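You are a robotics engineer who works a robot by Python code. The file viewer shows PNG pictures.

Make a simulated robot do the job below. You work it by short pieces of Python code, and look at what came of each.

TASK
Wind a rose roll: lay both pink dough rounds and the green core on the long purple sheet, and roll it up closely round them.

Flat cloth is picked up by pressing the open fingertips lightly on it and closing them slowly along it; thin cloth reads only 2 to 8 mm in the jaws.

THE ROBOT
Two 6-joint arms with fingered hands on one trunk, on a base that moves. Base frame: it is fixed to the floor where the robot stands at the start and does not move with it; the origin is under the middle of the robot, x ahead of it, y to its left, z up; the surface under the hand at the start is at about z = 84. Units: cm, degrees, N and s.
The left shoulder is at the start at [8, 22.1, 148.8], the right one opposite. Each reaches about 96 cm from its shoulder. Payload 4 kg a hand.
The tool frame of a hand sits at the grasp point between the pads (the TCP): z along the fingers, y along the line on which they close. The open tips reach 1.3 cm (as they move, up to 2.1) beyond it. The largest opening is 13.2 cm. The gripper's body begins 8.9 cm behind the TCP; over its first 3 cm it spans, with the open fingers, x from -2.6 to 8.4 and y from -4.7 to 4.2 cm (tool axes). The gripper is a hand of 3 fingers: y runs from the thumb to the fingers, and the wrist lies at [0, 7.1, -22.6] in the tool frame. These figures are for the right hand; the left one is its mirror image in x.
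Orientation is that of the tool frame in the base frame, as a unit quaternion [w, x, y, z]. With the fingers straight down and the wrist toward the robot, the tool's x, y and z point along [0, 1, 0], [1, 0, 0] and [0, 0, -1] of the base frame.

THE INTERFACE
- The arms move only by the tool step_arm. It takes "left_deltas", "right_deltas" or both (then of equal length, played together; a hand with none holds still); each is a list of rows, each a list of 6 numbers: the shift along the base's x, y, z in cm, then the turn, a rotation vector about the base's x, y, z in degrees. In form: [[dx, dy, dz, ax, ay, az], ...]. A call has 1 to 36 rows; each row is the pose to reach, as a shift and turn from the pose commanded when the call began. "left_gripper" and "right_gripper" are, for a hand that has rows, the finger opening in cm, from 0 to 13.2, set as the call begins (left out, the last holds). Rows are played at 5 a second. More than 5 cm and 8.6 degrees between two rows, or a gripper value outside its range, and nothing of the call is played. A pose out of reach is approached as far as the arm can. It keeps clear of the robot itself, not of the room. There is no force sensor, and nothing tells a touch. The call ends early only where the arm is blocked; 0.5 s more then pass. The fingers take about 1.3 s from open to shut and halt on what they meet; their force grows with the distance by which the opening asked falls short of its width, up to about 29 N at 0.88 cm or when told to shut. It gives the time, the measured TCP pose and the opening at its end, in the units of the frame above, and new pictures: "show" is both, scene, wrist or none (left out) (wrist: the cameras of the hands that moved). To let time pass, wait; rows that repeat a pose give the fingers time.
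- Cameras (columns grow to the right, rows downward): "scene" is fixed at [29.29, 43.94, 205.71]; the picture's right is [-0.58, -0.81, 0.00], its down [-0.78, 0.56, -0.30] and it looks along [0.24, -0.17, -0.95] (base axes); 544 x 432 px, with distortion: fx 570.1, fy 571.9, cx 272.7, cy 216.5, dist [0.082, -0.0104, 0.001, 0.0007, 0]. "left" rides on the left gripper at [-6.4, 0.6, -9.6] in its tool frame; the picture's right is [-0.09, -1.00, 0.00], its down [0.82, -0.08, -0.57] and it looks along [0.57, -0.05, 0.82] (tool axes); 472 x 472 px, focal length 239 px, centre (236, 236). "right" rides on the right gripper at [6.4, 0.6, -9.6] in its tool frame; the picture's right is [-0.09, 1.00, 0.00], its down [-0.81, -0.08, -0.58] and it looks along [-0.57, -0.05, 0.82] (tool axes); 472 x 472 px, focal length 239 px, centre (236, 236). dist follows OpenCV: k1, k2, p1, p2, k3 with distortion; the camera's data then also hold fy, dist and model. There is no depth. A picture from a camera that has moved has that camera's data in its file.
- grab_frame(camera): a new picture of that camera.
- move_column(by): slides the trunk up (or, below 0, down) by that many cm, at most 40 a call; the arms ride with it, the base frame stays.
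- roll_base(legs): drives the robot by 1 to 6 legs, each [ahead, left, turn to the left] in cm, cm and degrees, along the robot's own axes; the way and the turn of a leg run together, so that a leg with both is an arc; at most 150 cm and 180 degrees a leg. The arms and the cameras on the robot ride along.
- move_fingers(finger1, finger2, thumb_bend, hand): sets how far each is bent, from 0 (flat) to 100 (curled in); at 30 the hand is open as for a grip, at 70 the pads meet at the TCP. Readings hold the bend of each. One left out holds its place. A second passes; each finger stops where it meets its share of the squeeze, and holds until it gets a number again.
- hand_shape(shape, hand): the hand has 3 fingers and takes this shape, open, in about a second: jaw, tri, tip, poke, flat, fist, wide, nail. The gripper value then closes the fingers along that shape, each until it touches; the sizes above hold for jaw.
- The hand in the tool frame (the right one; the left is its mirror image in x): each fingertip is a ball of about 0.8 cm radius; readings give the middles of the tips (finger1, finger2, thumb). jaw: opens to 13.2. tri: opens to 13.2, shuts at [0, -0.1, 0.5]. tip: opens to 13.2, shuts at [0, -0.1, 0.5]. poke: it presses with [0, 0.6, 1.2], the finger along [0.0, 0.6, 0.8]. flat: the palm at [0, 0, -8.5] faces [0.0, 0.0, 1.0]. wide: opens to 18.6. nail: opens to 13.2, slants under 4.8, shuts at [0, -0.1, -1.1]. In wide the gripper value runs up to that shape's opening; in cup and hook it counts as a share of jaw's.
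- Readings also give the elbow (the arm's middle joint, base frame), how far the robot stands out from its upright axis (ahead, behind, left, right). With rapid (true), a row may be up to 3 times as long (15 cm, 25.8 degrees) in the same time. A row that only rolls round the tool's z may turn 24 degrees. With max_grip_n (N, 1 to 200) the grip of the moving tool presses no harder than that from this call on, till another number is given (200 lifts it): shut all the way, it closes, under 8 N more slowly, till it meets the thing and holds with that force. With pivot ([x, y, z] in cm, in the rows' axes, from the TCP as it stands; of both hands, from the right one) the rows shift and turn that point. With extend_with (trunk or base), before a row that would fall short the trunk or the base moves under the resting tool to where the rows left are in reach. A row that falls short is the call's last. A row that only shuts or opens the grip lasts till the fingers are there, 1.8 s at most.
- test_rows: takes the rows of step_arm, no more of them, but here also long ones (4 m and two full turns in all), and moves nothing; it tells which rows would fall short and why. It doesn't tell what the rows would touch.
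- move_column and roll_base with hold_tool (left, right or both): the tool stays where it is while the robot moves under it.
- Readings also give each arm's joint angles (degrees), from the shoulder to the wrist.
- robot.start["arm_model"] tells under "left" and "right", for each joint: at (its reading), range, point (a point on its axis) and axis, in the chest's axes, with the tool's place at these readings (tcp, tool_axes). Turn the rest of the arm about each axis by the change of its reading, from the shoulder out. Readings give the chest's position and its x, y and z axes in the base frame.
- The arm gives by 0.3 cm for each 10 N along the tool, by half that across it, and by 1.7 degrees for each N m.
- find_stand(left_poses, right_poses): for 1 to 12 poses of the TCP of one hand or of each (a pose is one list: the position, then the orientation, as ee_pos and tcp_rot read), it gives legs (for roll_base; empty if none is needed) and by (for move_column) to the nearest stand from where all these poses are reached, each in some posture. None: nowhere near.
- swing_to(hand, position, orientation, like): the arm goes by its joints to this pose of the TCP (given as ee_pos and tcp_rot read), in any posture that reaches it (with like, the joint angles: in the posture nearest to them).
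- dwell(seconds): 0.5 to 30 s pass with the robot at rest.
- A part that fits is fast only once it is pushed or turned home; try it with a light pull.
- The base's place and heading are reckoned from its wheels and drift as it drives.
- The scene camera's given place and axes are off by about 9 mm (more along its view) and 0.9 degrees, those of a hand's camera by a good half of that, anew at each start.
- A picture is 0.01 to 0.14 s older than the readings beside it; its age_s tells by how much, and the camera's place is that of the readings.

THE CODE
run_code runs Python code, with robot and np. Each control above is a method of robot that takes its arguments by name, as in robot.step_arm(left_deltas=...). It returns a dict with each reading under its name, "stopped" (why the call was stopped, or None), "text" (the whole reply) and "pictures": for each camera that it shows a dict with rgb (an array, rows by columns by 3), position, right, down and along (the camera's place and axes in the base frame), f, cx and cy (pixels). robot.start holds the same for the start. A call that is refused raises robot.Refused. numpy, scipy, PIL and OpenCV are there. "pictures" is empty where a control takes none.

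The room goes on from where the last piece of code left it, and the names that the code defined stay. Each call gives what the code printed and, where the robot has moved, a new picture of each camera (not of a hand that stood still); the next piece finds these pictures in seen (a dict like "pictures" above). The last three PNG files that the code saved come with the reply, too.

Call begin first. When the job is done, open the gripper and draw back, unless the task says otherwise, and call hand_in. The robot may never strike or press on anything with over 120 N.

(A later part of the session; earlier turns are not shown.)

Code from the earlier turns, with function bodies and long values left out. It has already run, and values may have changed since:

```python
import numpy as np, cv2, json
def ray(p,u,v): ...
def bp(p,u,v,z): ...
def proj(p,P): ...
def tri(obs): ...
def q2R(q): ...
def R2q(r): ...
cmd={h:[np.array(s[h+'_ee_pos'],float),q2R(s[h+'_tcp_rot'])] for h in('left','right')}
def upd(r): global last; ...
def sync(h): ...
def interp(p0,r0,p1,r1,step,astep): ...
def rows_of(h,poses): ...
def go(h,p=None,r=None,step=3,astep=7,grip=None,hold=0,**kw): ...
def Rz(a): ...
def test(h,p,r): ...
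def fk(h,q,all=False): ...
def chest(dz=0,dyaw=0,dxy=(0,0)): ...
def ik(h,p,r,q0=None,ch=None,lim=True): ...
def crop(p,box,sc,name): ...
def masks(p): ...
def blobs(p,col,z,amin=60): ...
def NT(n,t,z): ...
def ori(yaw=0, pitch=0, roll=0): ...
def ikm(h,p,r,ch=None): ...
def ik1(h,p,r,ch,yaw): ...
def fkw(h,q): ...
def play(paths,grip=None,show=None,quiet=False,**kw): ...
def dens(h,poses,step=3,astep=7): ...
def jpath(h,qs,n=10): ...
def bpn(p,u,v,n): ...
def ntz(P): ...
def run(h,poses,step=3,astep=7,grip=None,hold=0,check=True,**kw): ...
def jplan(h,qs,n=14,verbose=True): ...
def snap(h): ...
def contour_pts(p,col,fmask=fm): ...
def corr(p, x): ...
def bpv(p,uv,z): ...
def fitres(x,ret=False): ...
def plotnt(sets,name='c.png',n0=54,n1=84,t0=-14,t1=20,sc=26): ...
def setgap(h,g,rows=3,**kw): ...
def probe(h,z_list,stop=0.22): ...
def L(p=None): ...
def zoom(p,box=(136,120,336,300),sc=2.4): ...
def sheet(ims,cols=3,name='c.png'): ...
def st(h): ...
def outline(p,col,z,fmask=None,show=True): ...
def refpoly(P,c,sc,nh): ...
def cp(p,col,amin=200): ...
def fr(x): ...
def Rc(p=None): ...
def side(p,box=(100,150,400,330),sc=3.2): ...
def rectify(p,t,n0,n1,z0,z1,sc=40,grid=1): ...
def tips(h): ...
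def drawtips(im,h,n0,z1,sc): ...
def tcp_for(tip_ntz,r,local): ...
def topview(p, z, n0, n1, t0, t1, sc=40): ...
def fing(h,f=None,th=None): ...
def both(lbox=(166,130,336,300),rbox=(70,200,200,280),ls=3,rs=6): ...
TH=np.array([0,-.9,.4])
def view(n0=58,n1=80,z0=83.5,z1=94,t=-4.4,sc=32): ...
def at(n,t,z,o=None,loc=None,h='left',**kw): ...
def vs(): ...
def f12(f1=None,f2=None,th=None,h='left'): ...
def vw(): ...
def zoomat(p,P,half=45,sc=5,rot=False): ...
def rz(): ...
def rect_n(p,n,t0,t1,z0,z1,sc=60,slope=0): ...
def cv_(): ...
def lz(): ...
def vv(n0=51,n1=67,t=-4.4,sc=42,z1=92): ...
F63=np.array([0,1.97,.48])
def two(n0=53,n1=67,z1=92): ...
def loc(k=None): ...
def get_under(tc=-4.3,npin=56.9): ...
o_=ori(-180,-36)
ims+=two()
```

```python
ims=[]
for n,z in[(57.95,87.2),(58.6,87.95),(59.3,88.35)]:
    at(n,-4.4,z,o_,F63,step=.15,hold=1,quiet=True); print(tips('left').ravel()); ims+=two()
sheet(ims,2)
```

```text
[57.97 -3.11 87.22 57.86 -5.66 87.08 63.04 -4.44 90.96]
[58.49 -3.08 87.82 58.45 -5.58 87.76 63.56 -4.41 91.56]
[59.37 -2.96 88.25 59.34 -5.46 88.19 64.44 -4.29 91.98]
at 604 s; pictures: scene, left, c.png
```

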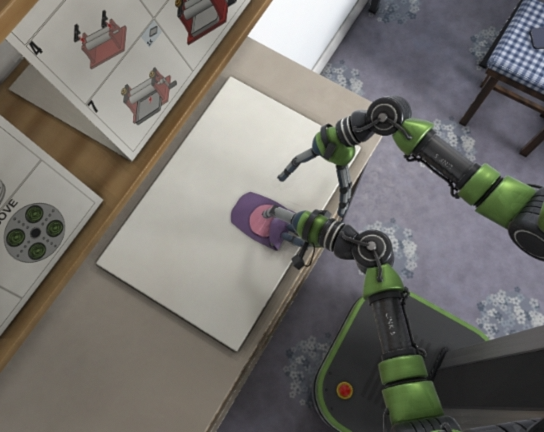

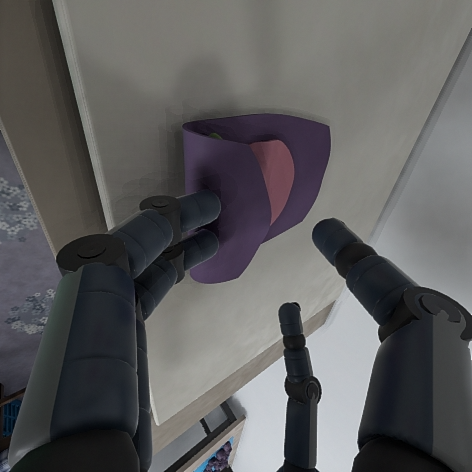

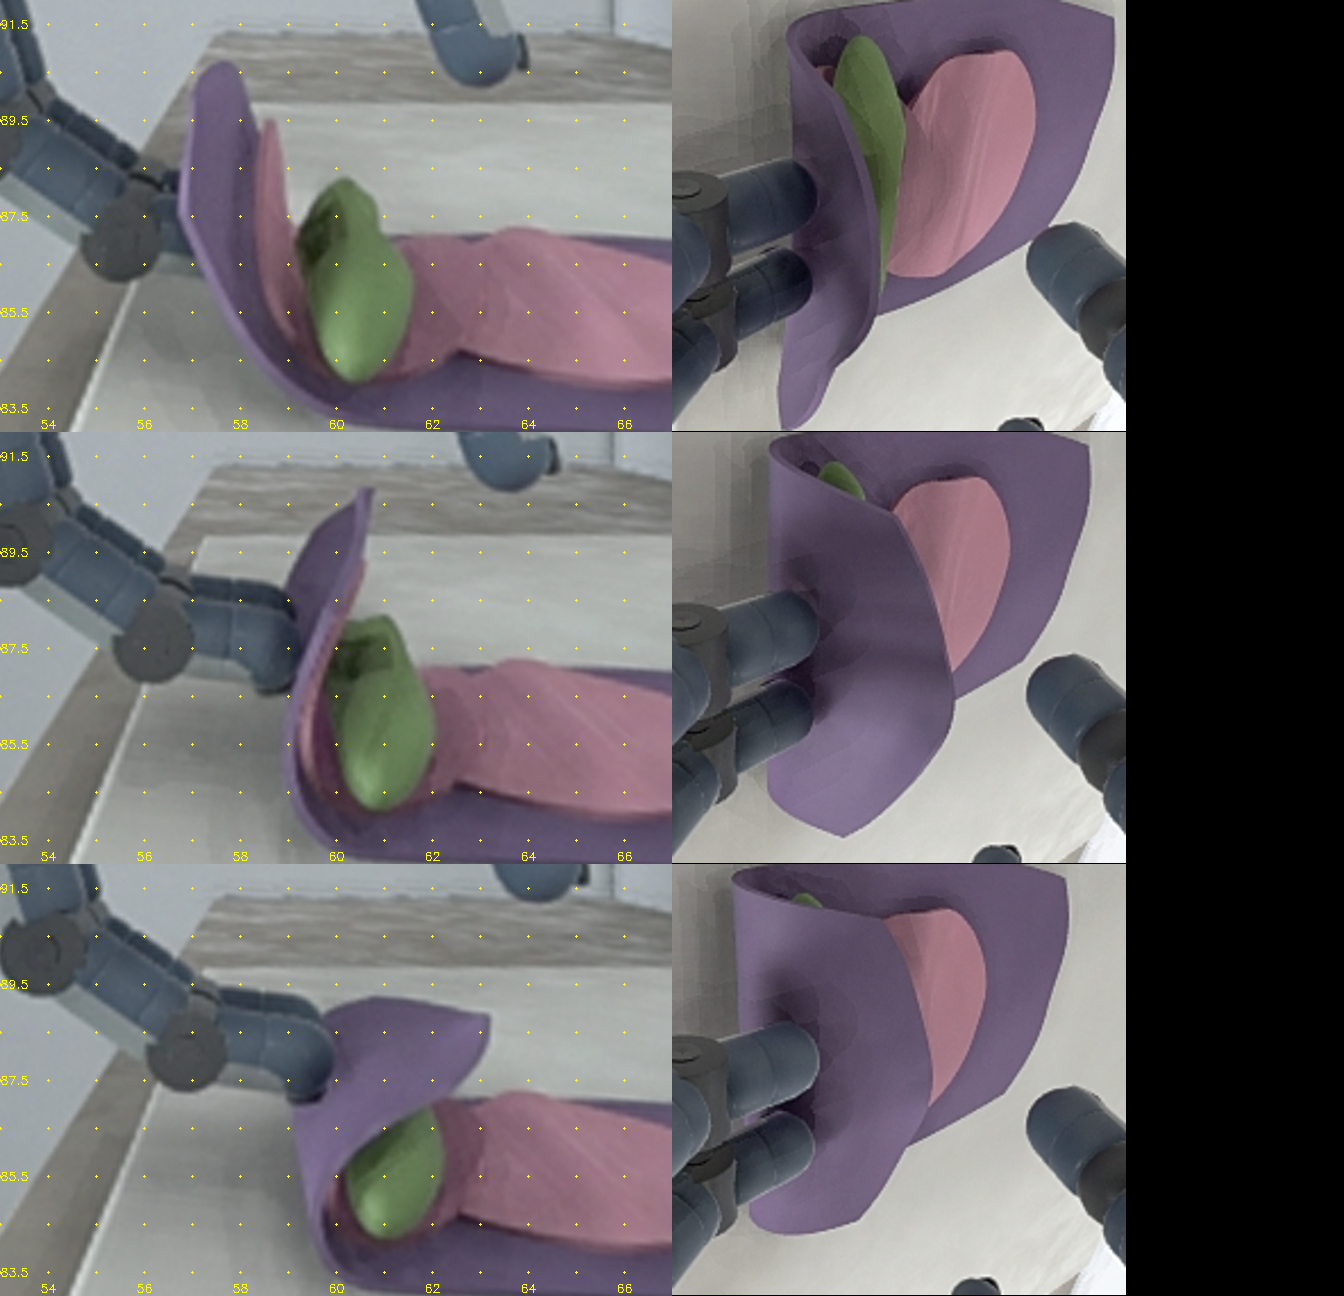

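```python
ims=[]
def two(n0=55,n1=69,z1=91.5): return [vv(n0,n1,sc=48,z1=z1),zoom(L(),(156,110,356,310),2.04)]
f12(None,None,60); f12(None,None,68); ims+=two()
o_=ori(-180,-20); at(59.25,-4.4,88.3,o_,F63,astep=2,hold=1,quiet=True); print(tips('left').ravel()); ims+=two()
o_=ori(-180,-5); at(59.1,-4.4,88.3,o_,F63,astep=2,hold=1,quiet=True); print(tips('left').ravel()); ims+=two()
sheet(ims,2)
```

```text
[63.0, 63.0, 60.0] [59.37 -2.96 88.26 59.34 -5.46 88.2  62.95 -4.3  90.93]
[63.0, 63.0, 68.0] [59.37 -2.96 88.26 59.34 -5.46 88.2  61.97 -4.36 90.06]
[59.35 -2.96 88.24 59.3  -5.46 88.2  62.2  -4.35 89.25]
[59.27 -2.99 88.23 59.21 -5.49 88.18 62.29 -4.37 88.46]
at 610 s; pictures: scene, left, c.png
```

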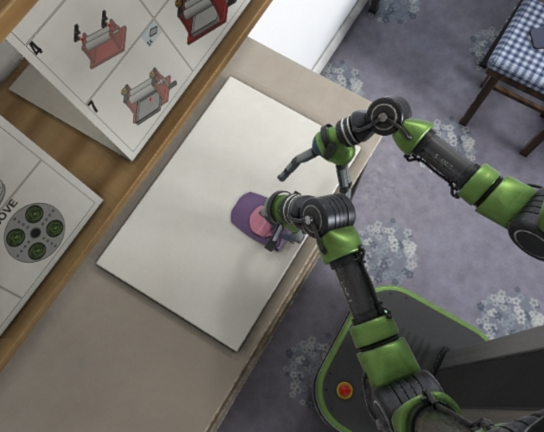

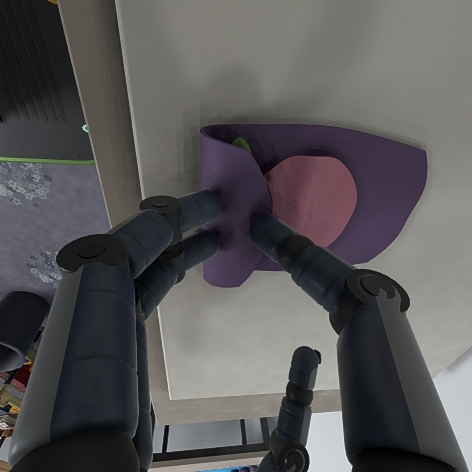

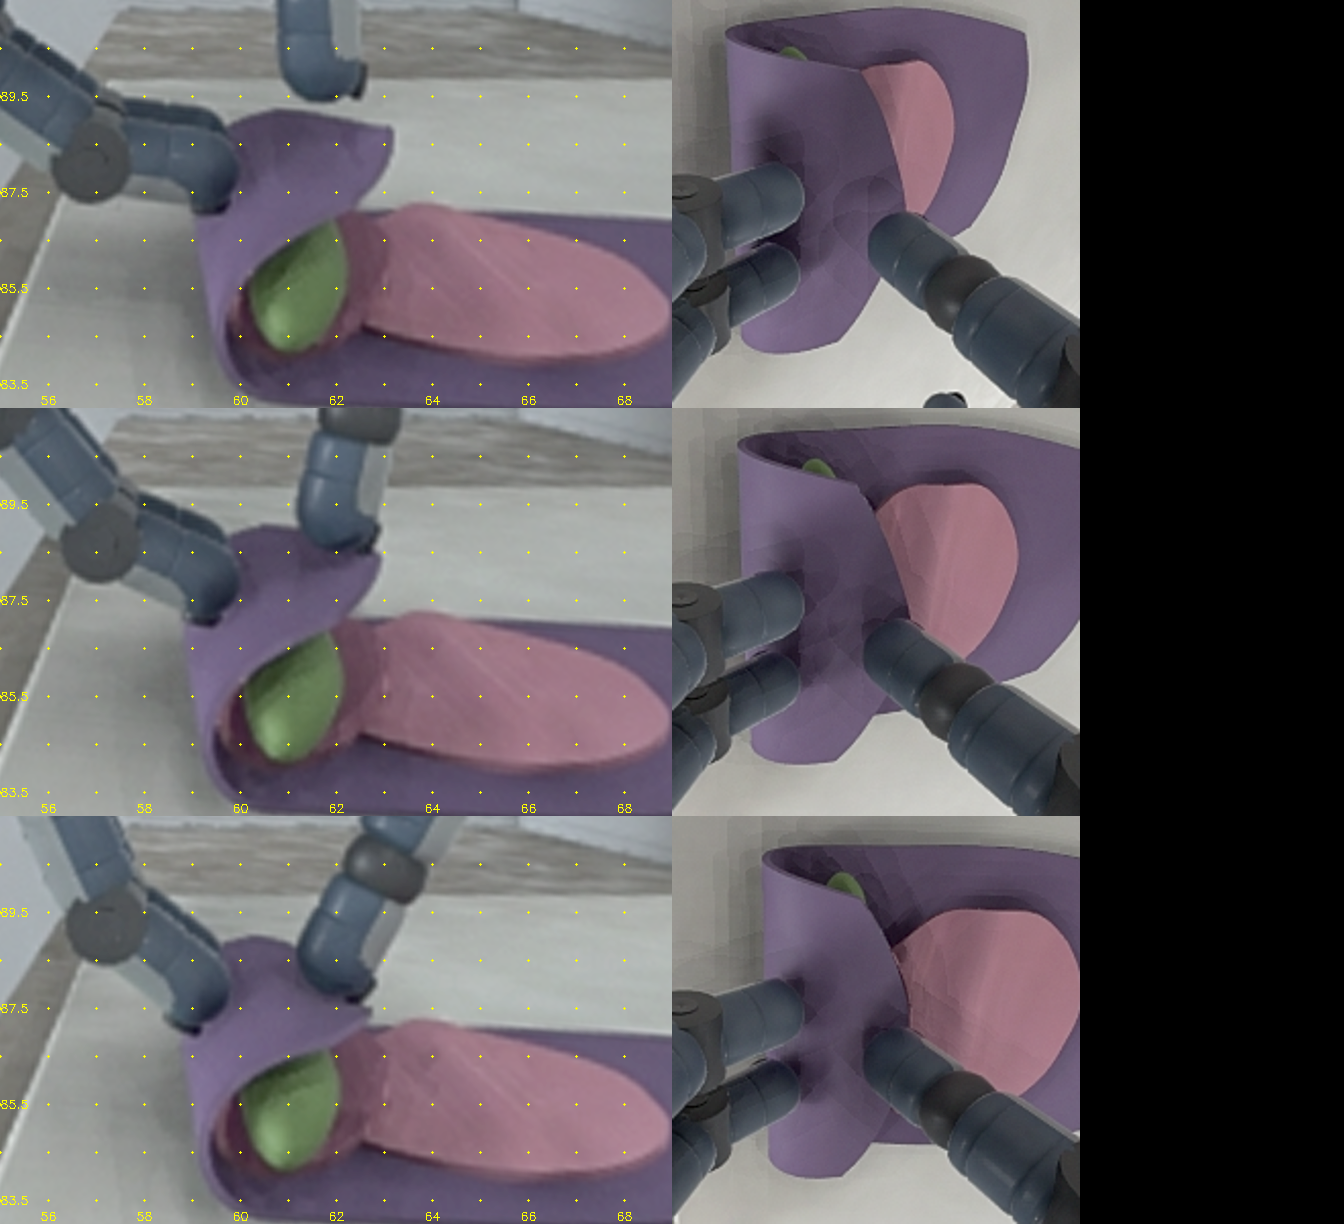

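```python
ims=[]
o_=ori(-180,4); at(59.3,-4.4,88.35,o_,F63,astep=2,hold=1,quiet=True); print(tips('left').ravel()); ims+=two()
f12(None,None,66.5)
o_=ori(-180,13); at(59.4,-4.4,88.38,o_,F63,astep=2,hold=1,quiet=True); print(tips('left').ravel()); ims+=two()
sheet(ims,2)
```

```text
[59.44 -2.99 88.26 59.37 -5.49 88.24 62.46 -4.38 88.04]
[63.0, 63.0, 67.0] [59.49 -3.08 88.28 59.42 -5.57 88.26 62.85 -4.47 88.11]
[59.42 -2.91 88.37 59.35 -5.41 88.34 62.71 -4.31 87.66]
at 613 s; pictures: scene, left, c.png
```

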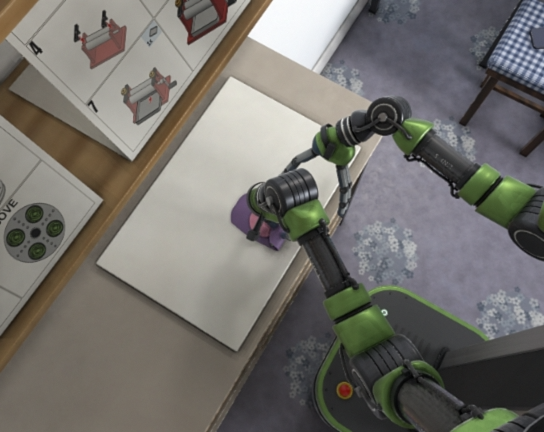

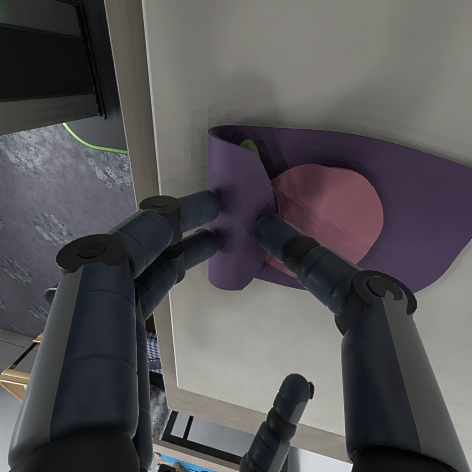

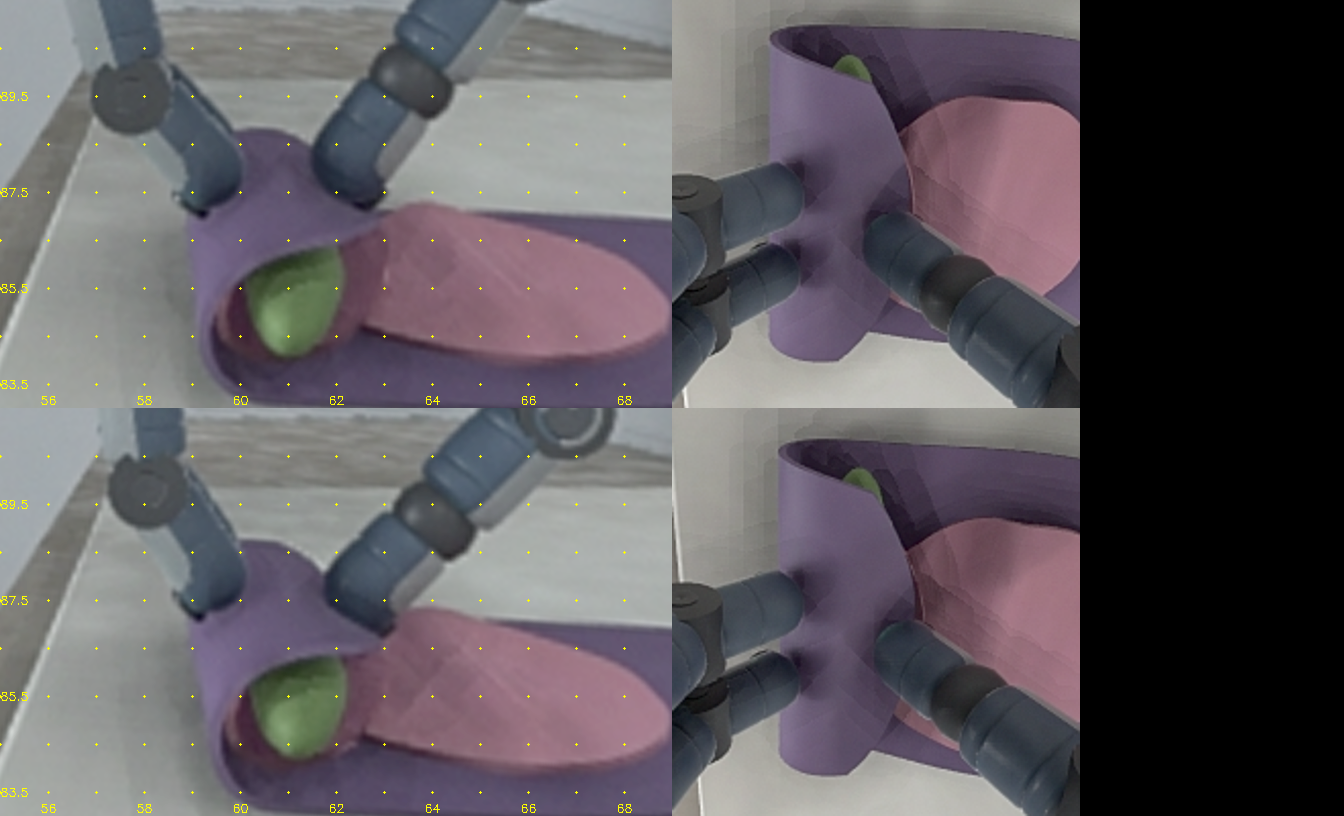

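```python
ims=[]
def two(n0=56,n1=66,z1=90): return [vv(n0,n1,sc=64,z1=z1),zoom(L(),(176,110,336,310),2.24)]
o_=ori(-180,10); at(59.1,-4.4,88.25,o_,F63,step=.1,astep=1,hold=1,quiet=True); print(tips('left').ravel()); ims+=two()
o_=ori(-180,10); at(58.75,-4.4,88.1,o_,F63,step=.1,astep=1,hold=1,quiet=True); print(tips('left').ravel()); ims+=two()
sheet(ims,2)
```

```text
[59.19 -3.1  88.17 59.13 -5.6  88.14 62.52 -4.49 87.61]
[58.9  -2.9  87.99 58.83 -5.4  87.96 62.22 -4.29 87.43]
at 616 s; pictures: scene, left, c.png
```

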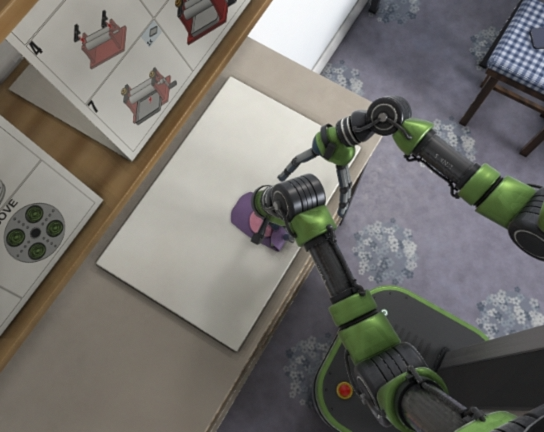

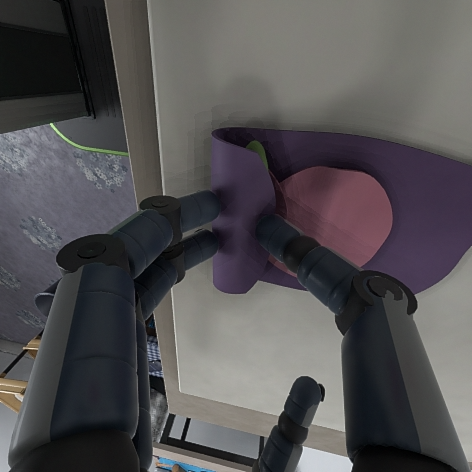

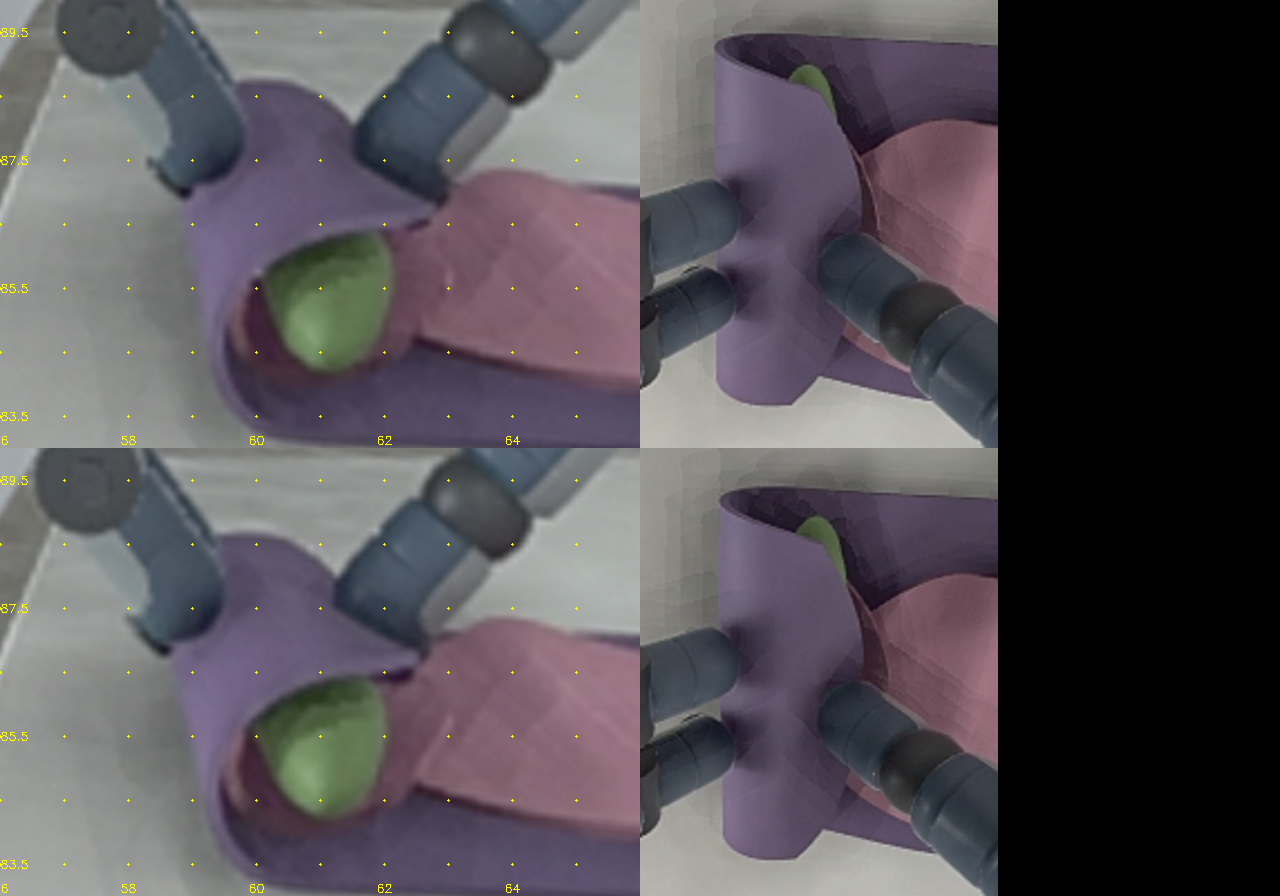

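```python
ims=[]
f12(None,None,64.5)
o_=ori(-180,15); at(58.8,-4.4,88.1,o_,F63,step=.1,astep=1,hold=1,quiet=True); print(tips('left').ravel()); ims+=two()
o_=ori(-180,20); at(58.8,-4.4,88.1,o_,F63,step=.1,astep=1,hold=1,quiet=True); print(tips('left').ravel()); ims+=two()
sheet(ims,2)
```

```text
[63.0, 63.0, 64.0] [58.87 -2.9  87.96 58.81 -5.4  87.94 62.52 -4.27 87.3 ]
[58.97 -3.15 88.12 58.9  -5.65 88.11 62.55 -4.53 87.15]
[59.26 -3.03 88.25 59.19 -5.53 88.25 62.78 -4.38 87.08]
at 620 s; pictures: scene, left, c.png
```

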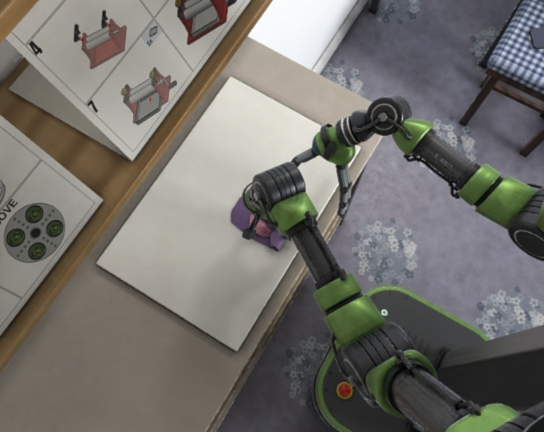

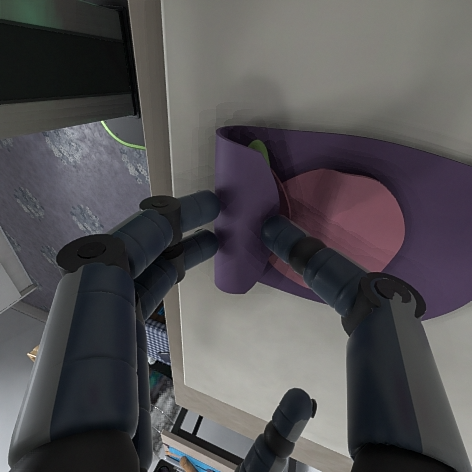

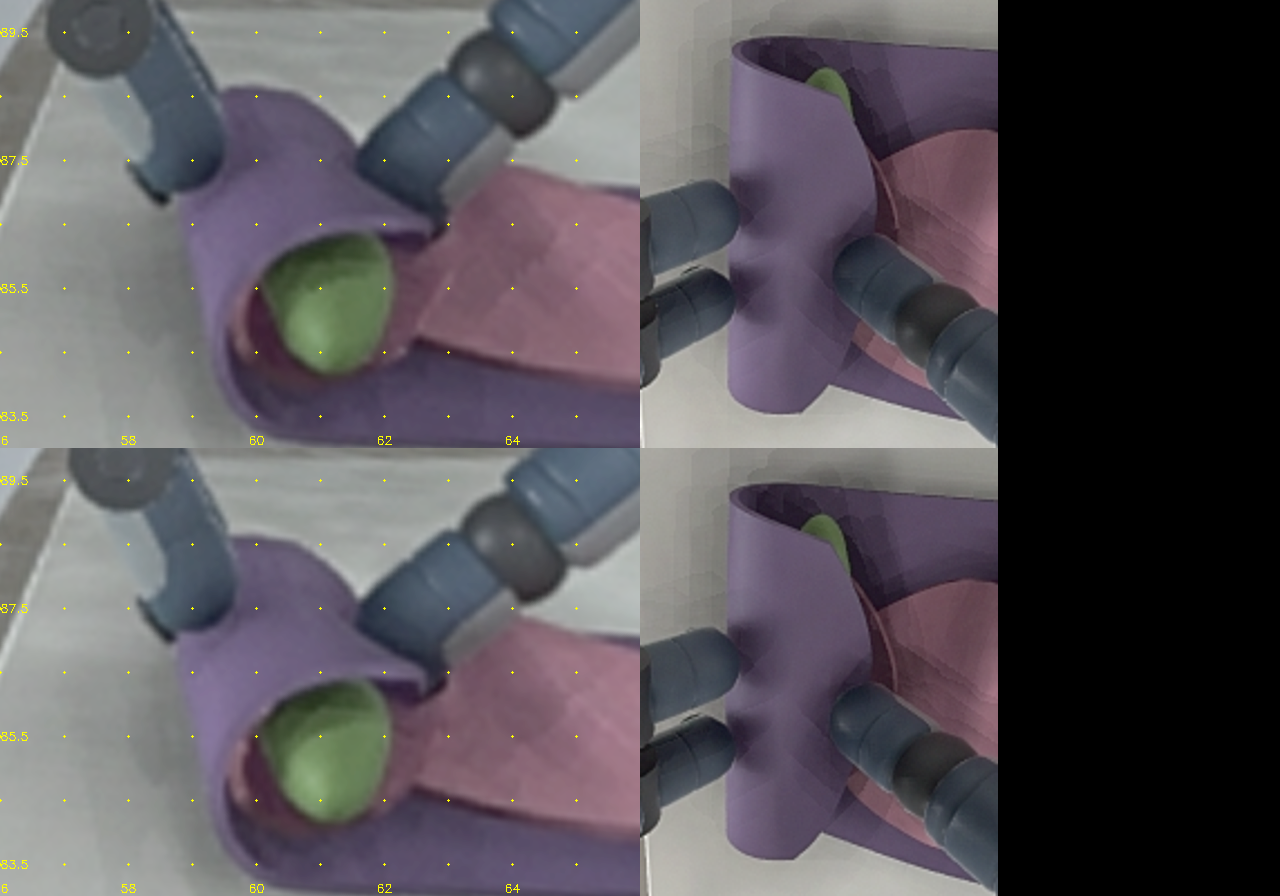

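```python
ims=[]
o_=ori(-180,14.5); at(59.05,-4.4,88.15,o_,F63,step=.1,astep=1,hold=1,quiet=True); print(tips('left').ravel()); ims+=two()
f12(None,None,62.5); ims+=two()
f12(None,None,61); ims+=two()
sheet(ims,2)
```

```text
[59.08 -3.08 88.   59.01 -5.58 87.97 62.72 -4.47 87.07]
[63.0, 63.0, 62.0] [59.06 -3.1  88.03 58.99 -5.6  88.   63.05 -4.5  87.02]
[63.0, 63.0, 61.0] [59.06 -3.1  88.03 58.99 -5.6  88.   63.17 -4.47 87.05]
at 623 s; pictures: scene, left, c.png
```

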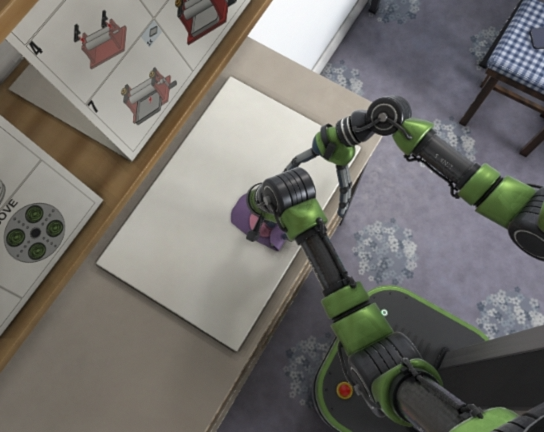

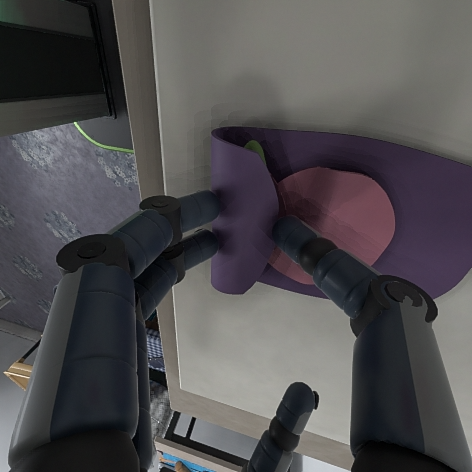

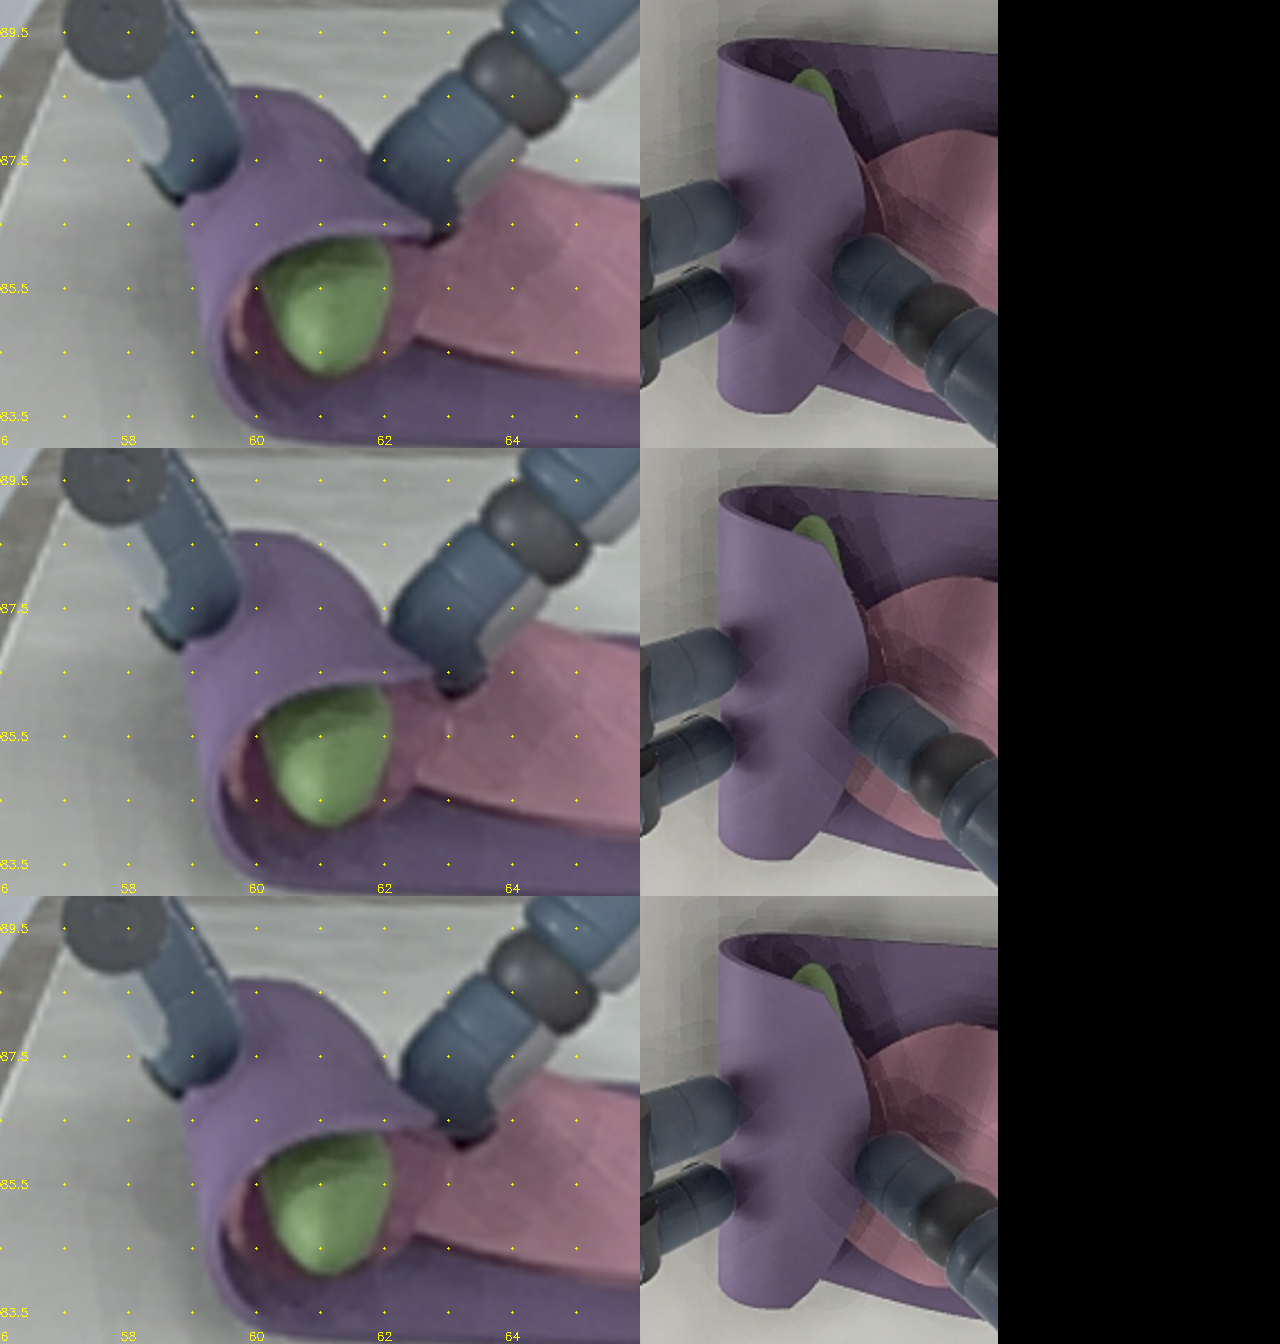

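```python
ims=[]
for b in(63,65,66.5):
    f12(None,None,b); ims+=two()
sheet(ims,2)
```

```text
[63.0, 63.0, 63.0] [59.06 -3.1  88.03 58.99 -5.6  88.   62.86 -4.47 87.12]
[63.0, 63.0, 65.0] [59.07 -3.11 88.04 59.   -5.61 88.01 62.58 -4.46 87.19]
[63.0, 63.0, 66.0] [59.07 -3.11 88.04 59.   -5.61 88.01 62.45 -4.44 87.05]
at 626 s; pictures: scene, left, c.png
```

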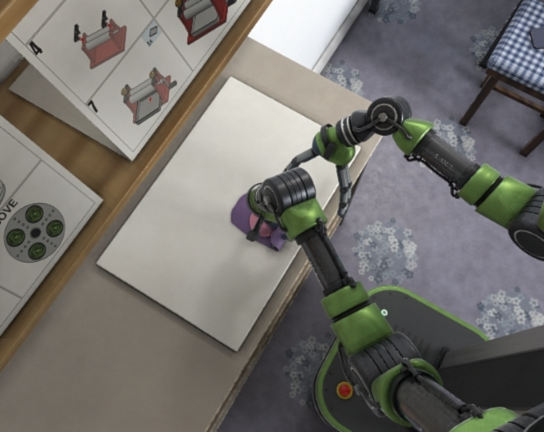

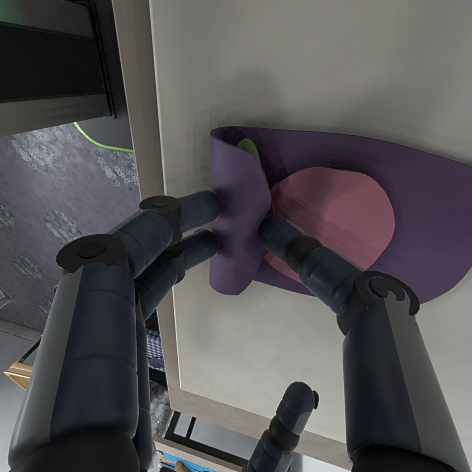

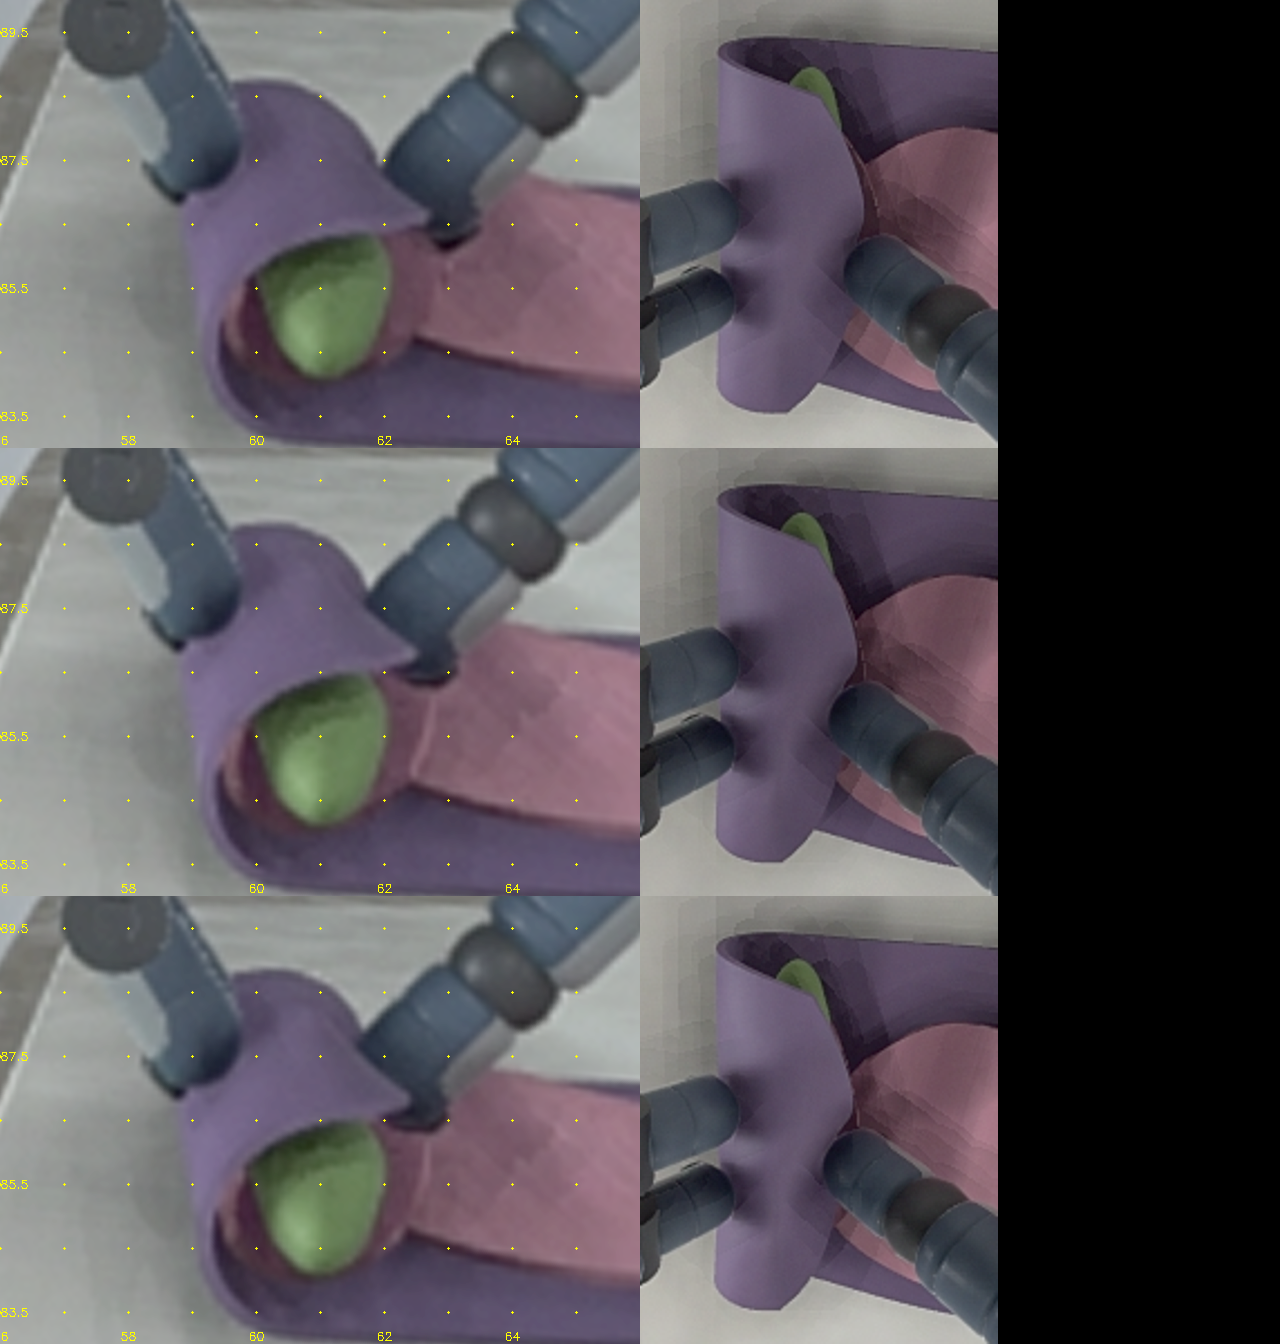

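```python
ims=[]
f12(None,None,65)
T65=np.array([0,-1.72,.42])
at(62.45,-4.4,87.3,None,T65,step=.1,quiet=True); print(tips('left').ravel()); ims+=two()
f12(58,58)
o_=ori(-180,-11); at(62.3,-4.4,87.45,o_,T65,astep=4,hold=1,quiet=True); print(tips('left').ravel()); ims+=two()
sheet(ims,2)
```

```text
[63.0, 63.0, 66.0] [59.06 -3.1  88.04 58.99 -5.6  88.01 62.54 -4.43 87.07]
[58.99 -2.91 88.07 58.92 -5.41 88.04 62.47 -4.24 87.1 ]
[57.0, 57.0, 66.0] [58.   -3.09 88.27 57.88 -5.44 88.29 62.45 -4.24 87.1 ]
[57.85 -3.13 86.58 57.73 -5.48 86.54 62.38 -4.29 87.41]
at 630 s; pictures: scene, left, c.png
```

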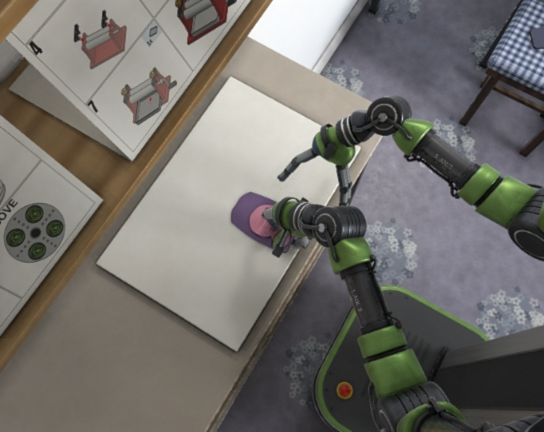

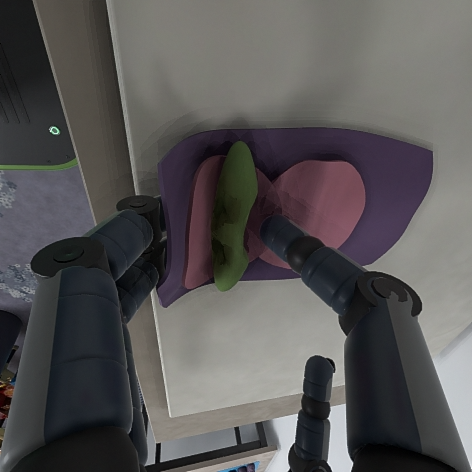

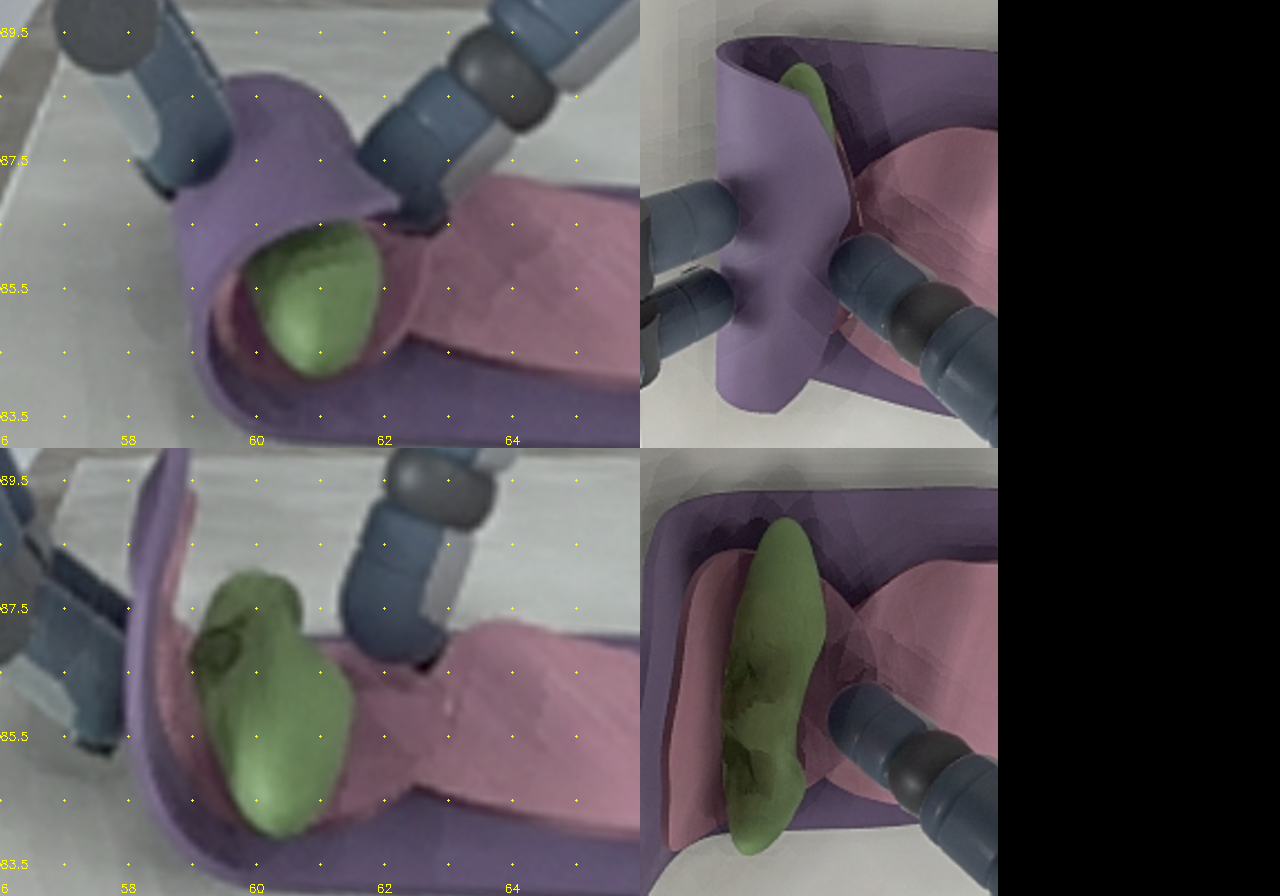

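```python
st('left')
two()
```

```text
left ntz [60.54 -4.3  87.59] cmd [60.53 -4.4  87.53] gap 3.33 [[-1.14, 2.84, 0.49], [1.21, 2.95, 0.5], [-0.02, -1.77, 0.52]]
at 631 s; pictures: none, as the robot has not moved
```

```python
sheet(two(54,66,92),2)
sheet([Rc()['rgb'],L()['rgb']],2,) if False else None
```

```text
at 631 s; pictures: c.png
```

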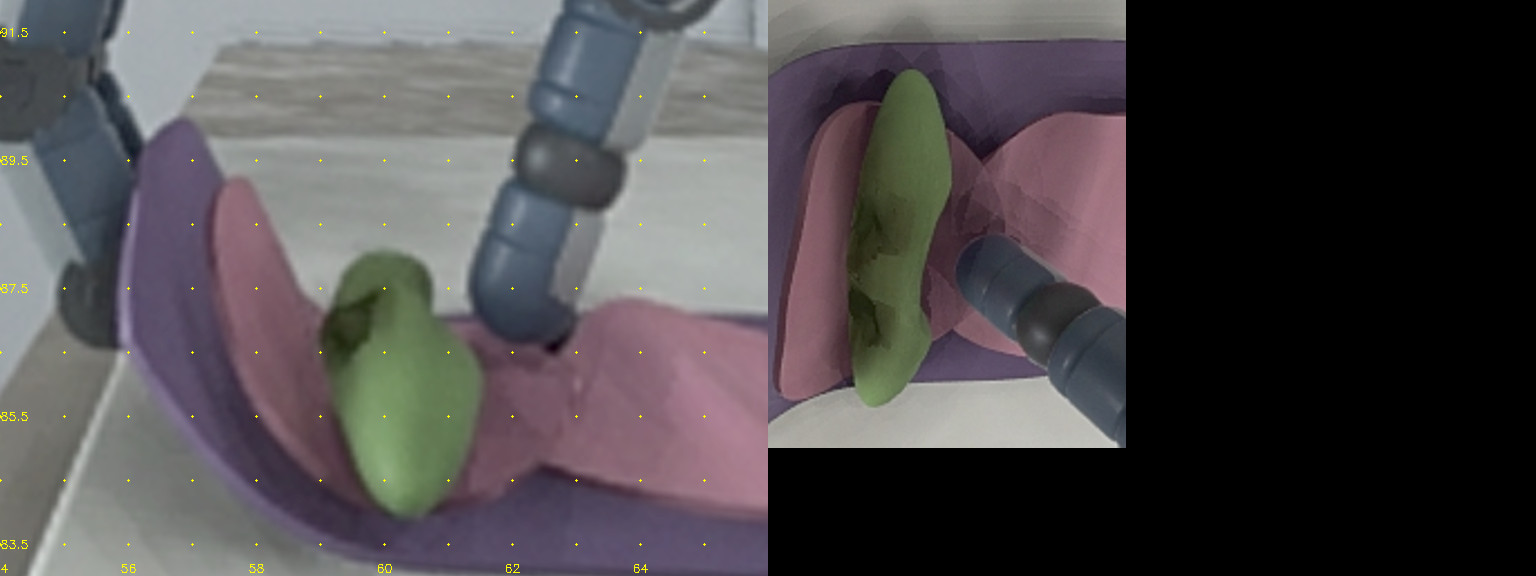

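```python
robot.step_arm(left_deltas=[[0]*6],max_grip_n=1)
f12(th=50)
o_=ori(-180,-25); at(57.6,-4.4,86.5,o_,loc(),astep=3,step=.3,quiet=True); print(tips('left').ravel())
# close fingers in steps while keeping the tips in place
for b,l in [(60,[0,2.44,.49]),(63,F63)]:
    at(57.4,-4.4,86.45,o_,l,step=.2,quiet=True); f12(b,b)
o_=ori(-180,-36); at(57.45,-4.4,86.45,o_,F63,astep=3,step=.3,quiet=True); f12(th=48)
ims=two(54,66,92)
for n_,z_ in [(57.95,87.2),(58.6,87.95),(59.3,88.35)]:
    at(n_,-4.4,z_,o_,F63,step=.15,quiet=True)
print(tips('left').ravel())
ims+=two(54,66,92)
sheet(ims,2)
```

```text
[57.0, 57.0, 61.0] [57.9  -3.14 86.57 57.77 -5.49 86.53 62.94 -4.23 87.63]
[57.69 -3.09 86.47 57.58 -5.44 86.4  63.24 -4.29 89.05]
[58.0, 58.0, 50.0] [57.2  -3.25 86.2  57.21 -5.61 86.16 63.5  -4.48 89.18]
[60.0, 60.0, 50.0] [56.94 -3.   86.33 56.9  -5.47 86.32 63.   -4.35 89.1 ]
[61.0, 61.0, 48.0] [57.09 -3.11 86.18 57.05 -5.48 86.2  62.66 -4.42 90.18]
[58.79 -3.15 88.08 58.76 -5.47 88.12 64.45 -4.35 92.16]
at 646 s; pictures: scene, left, c.png
```

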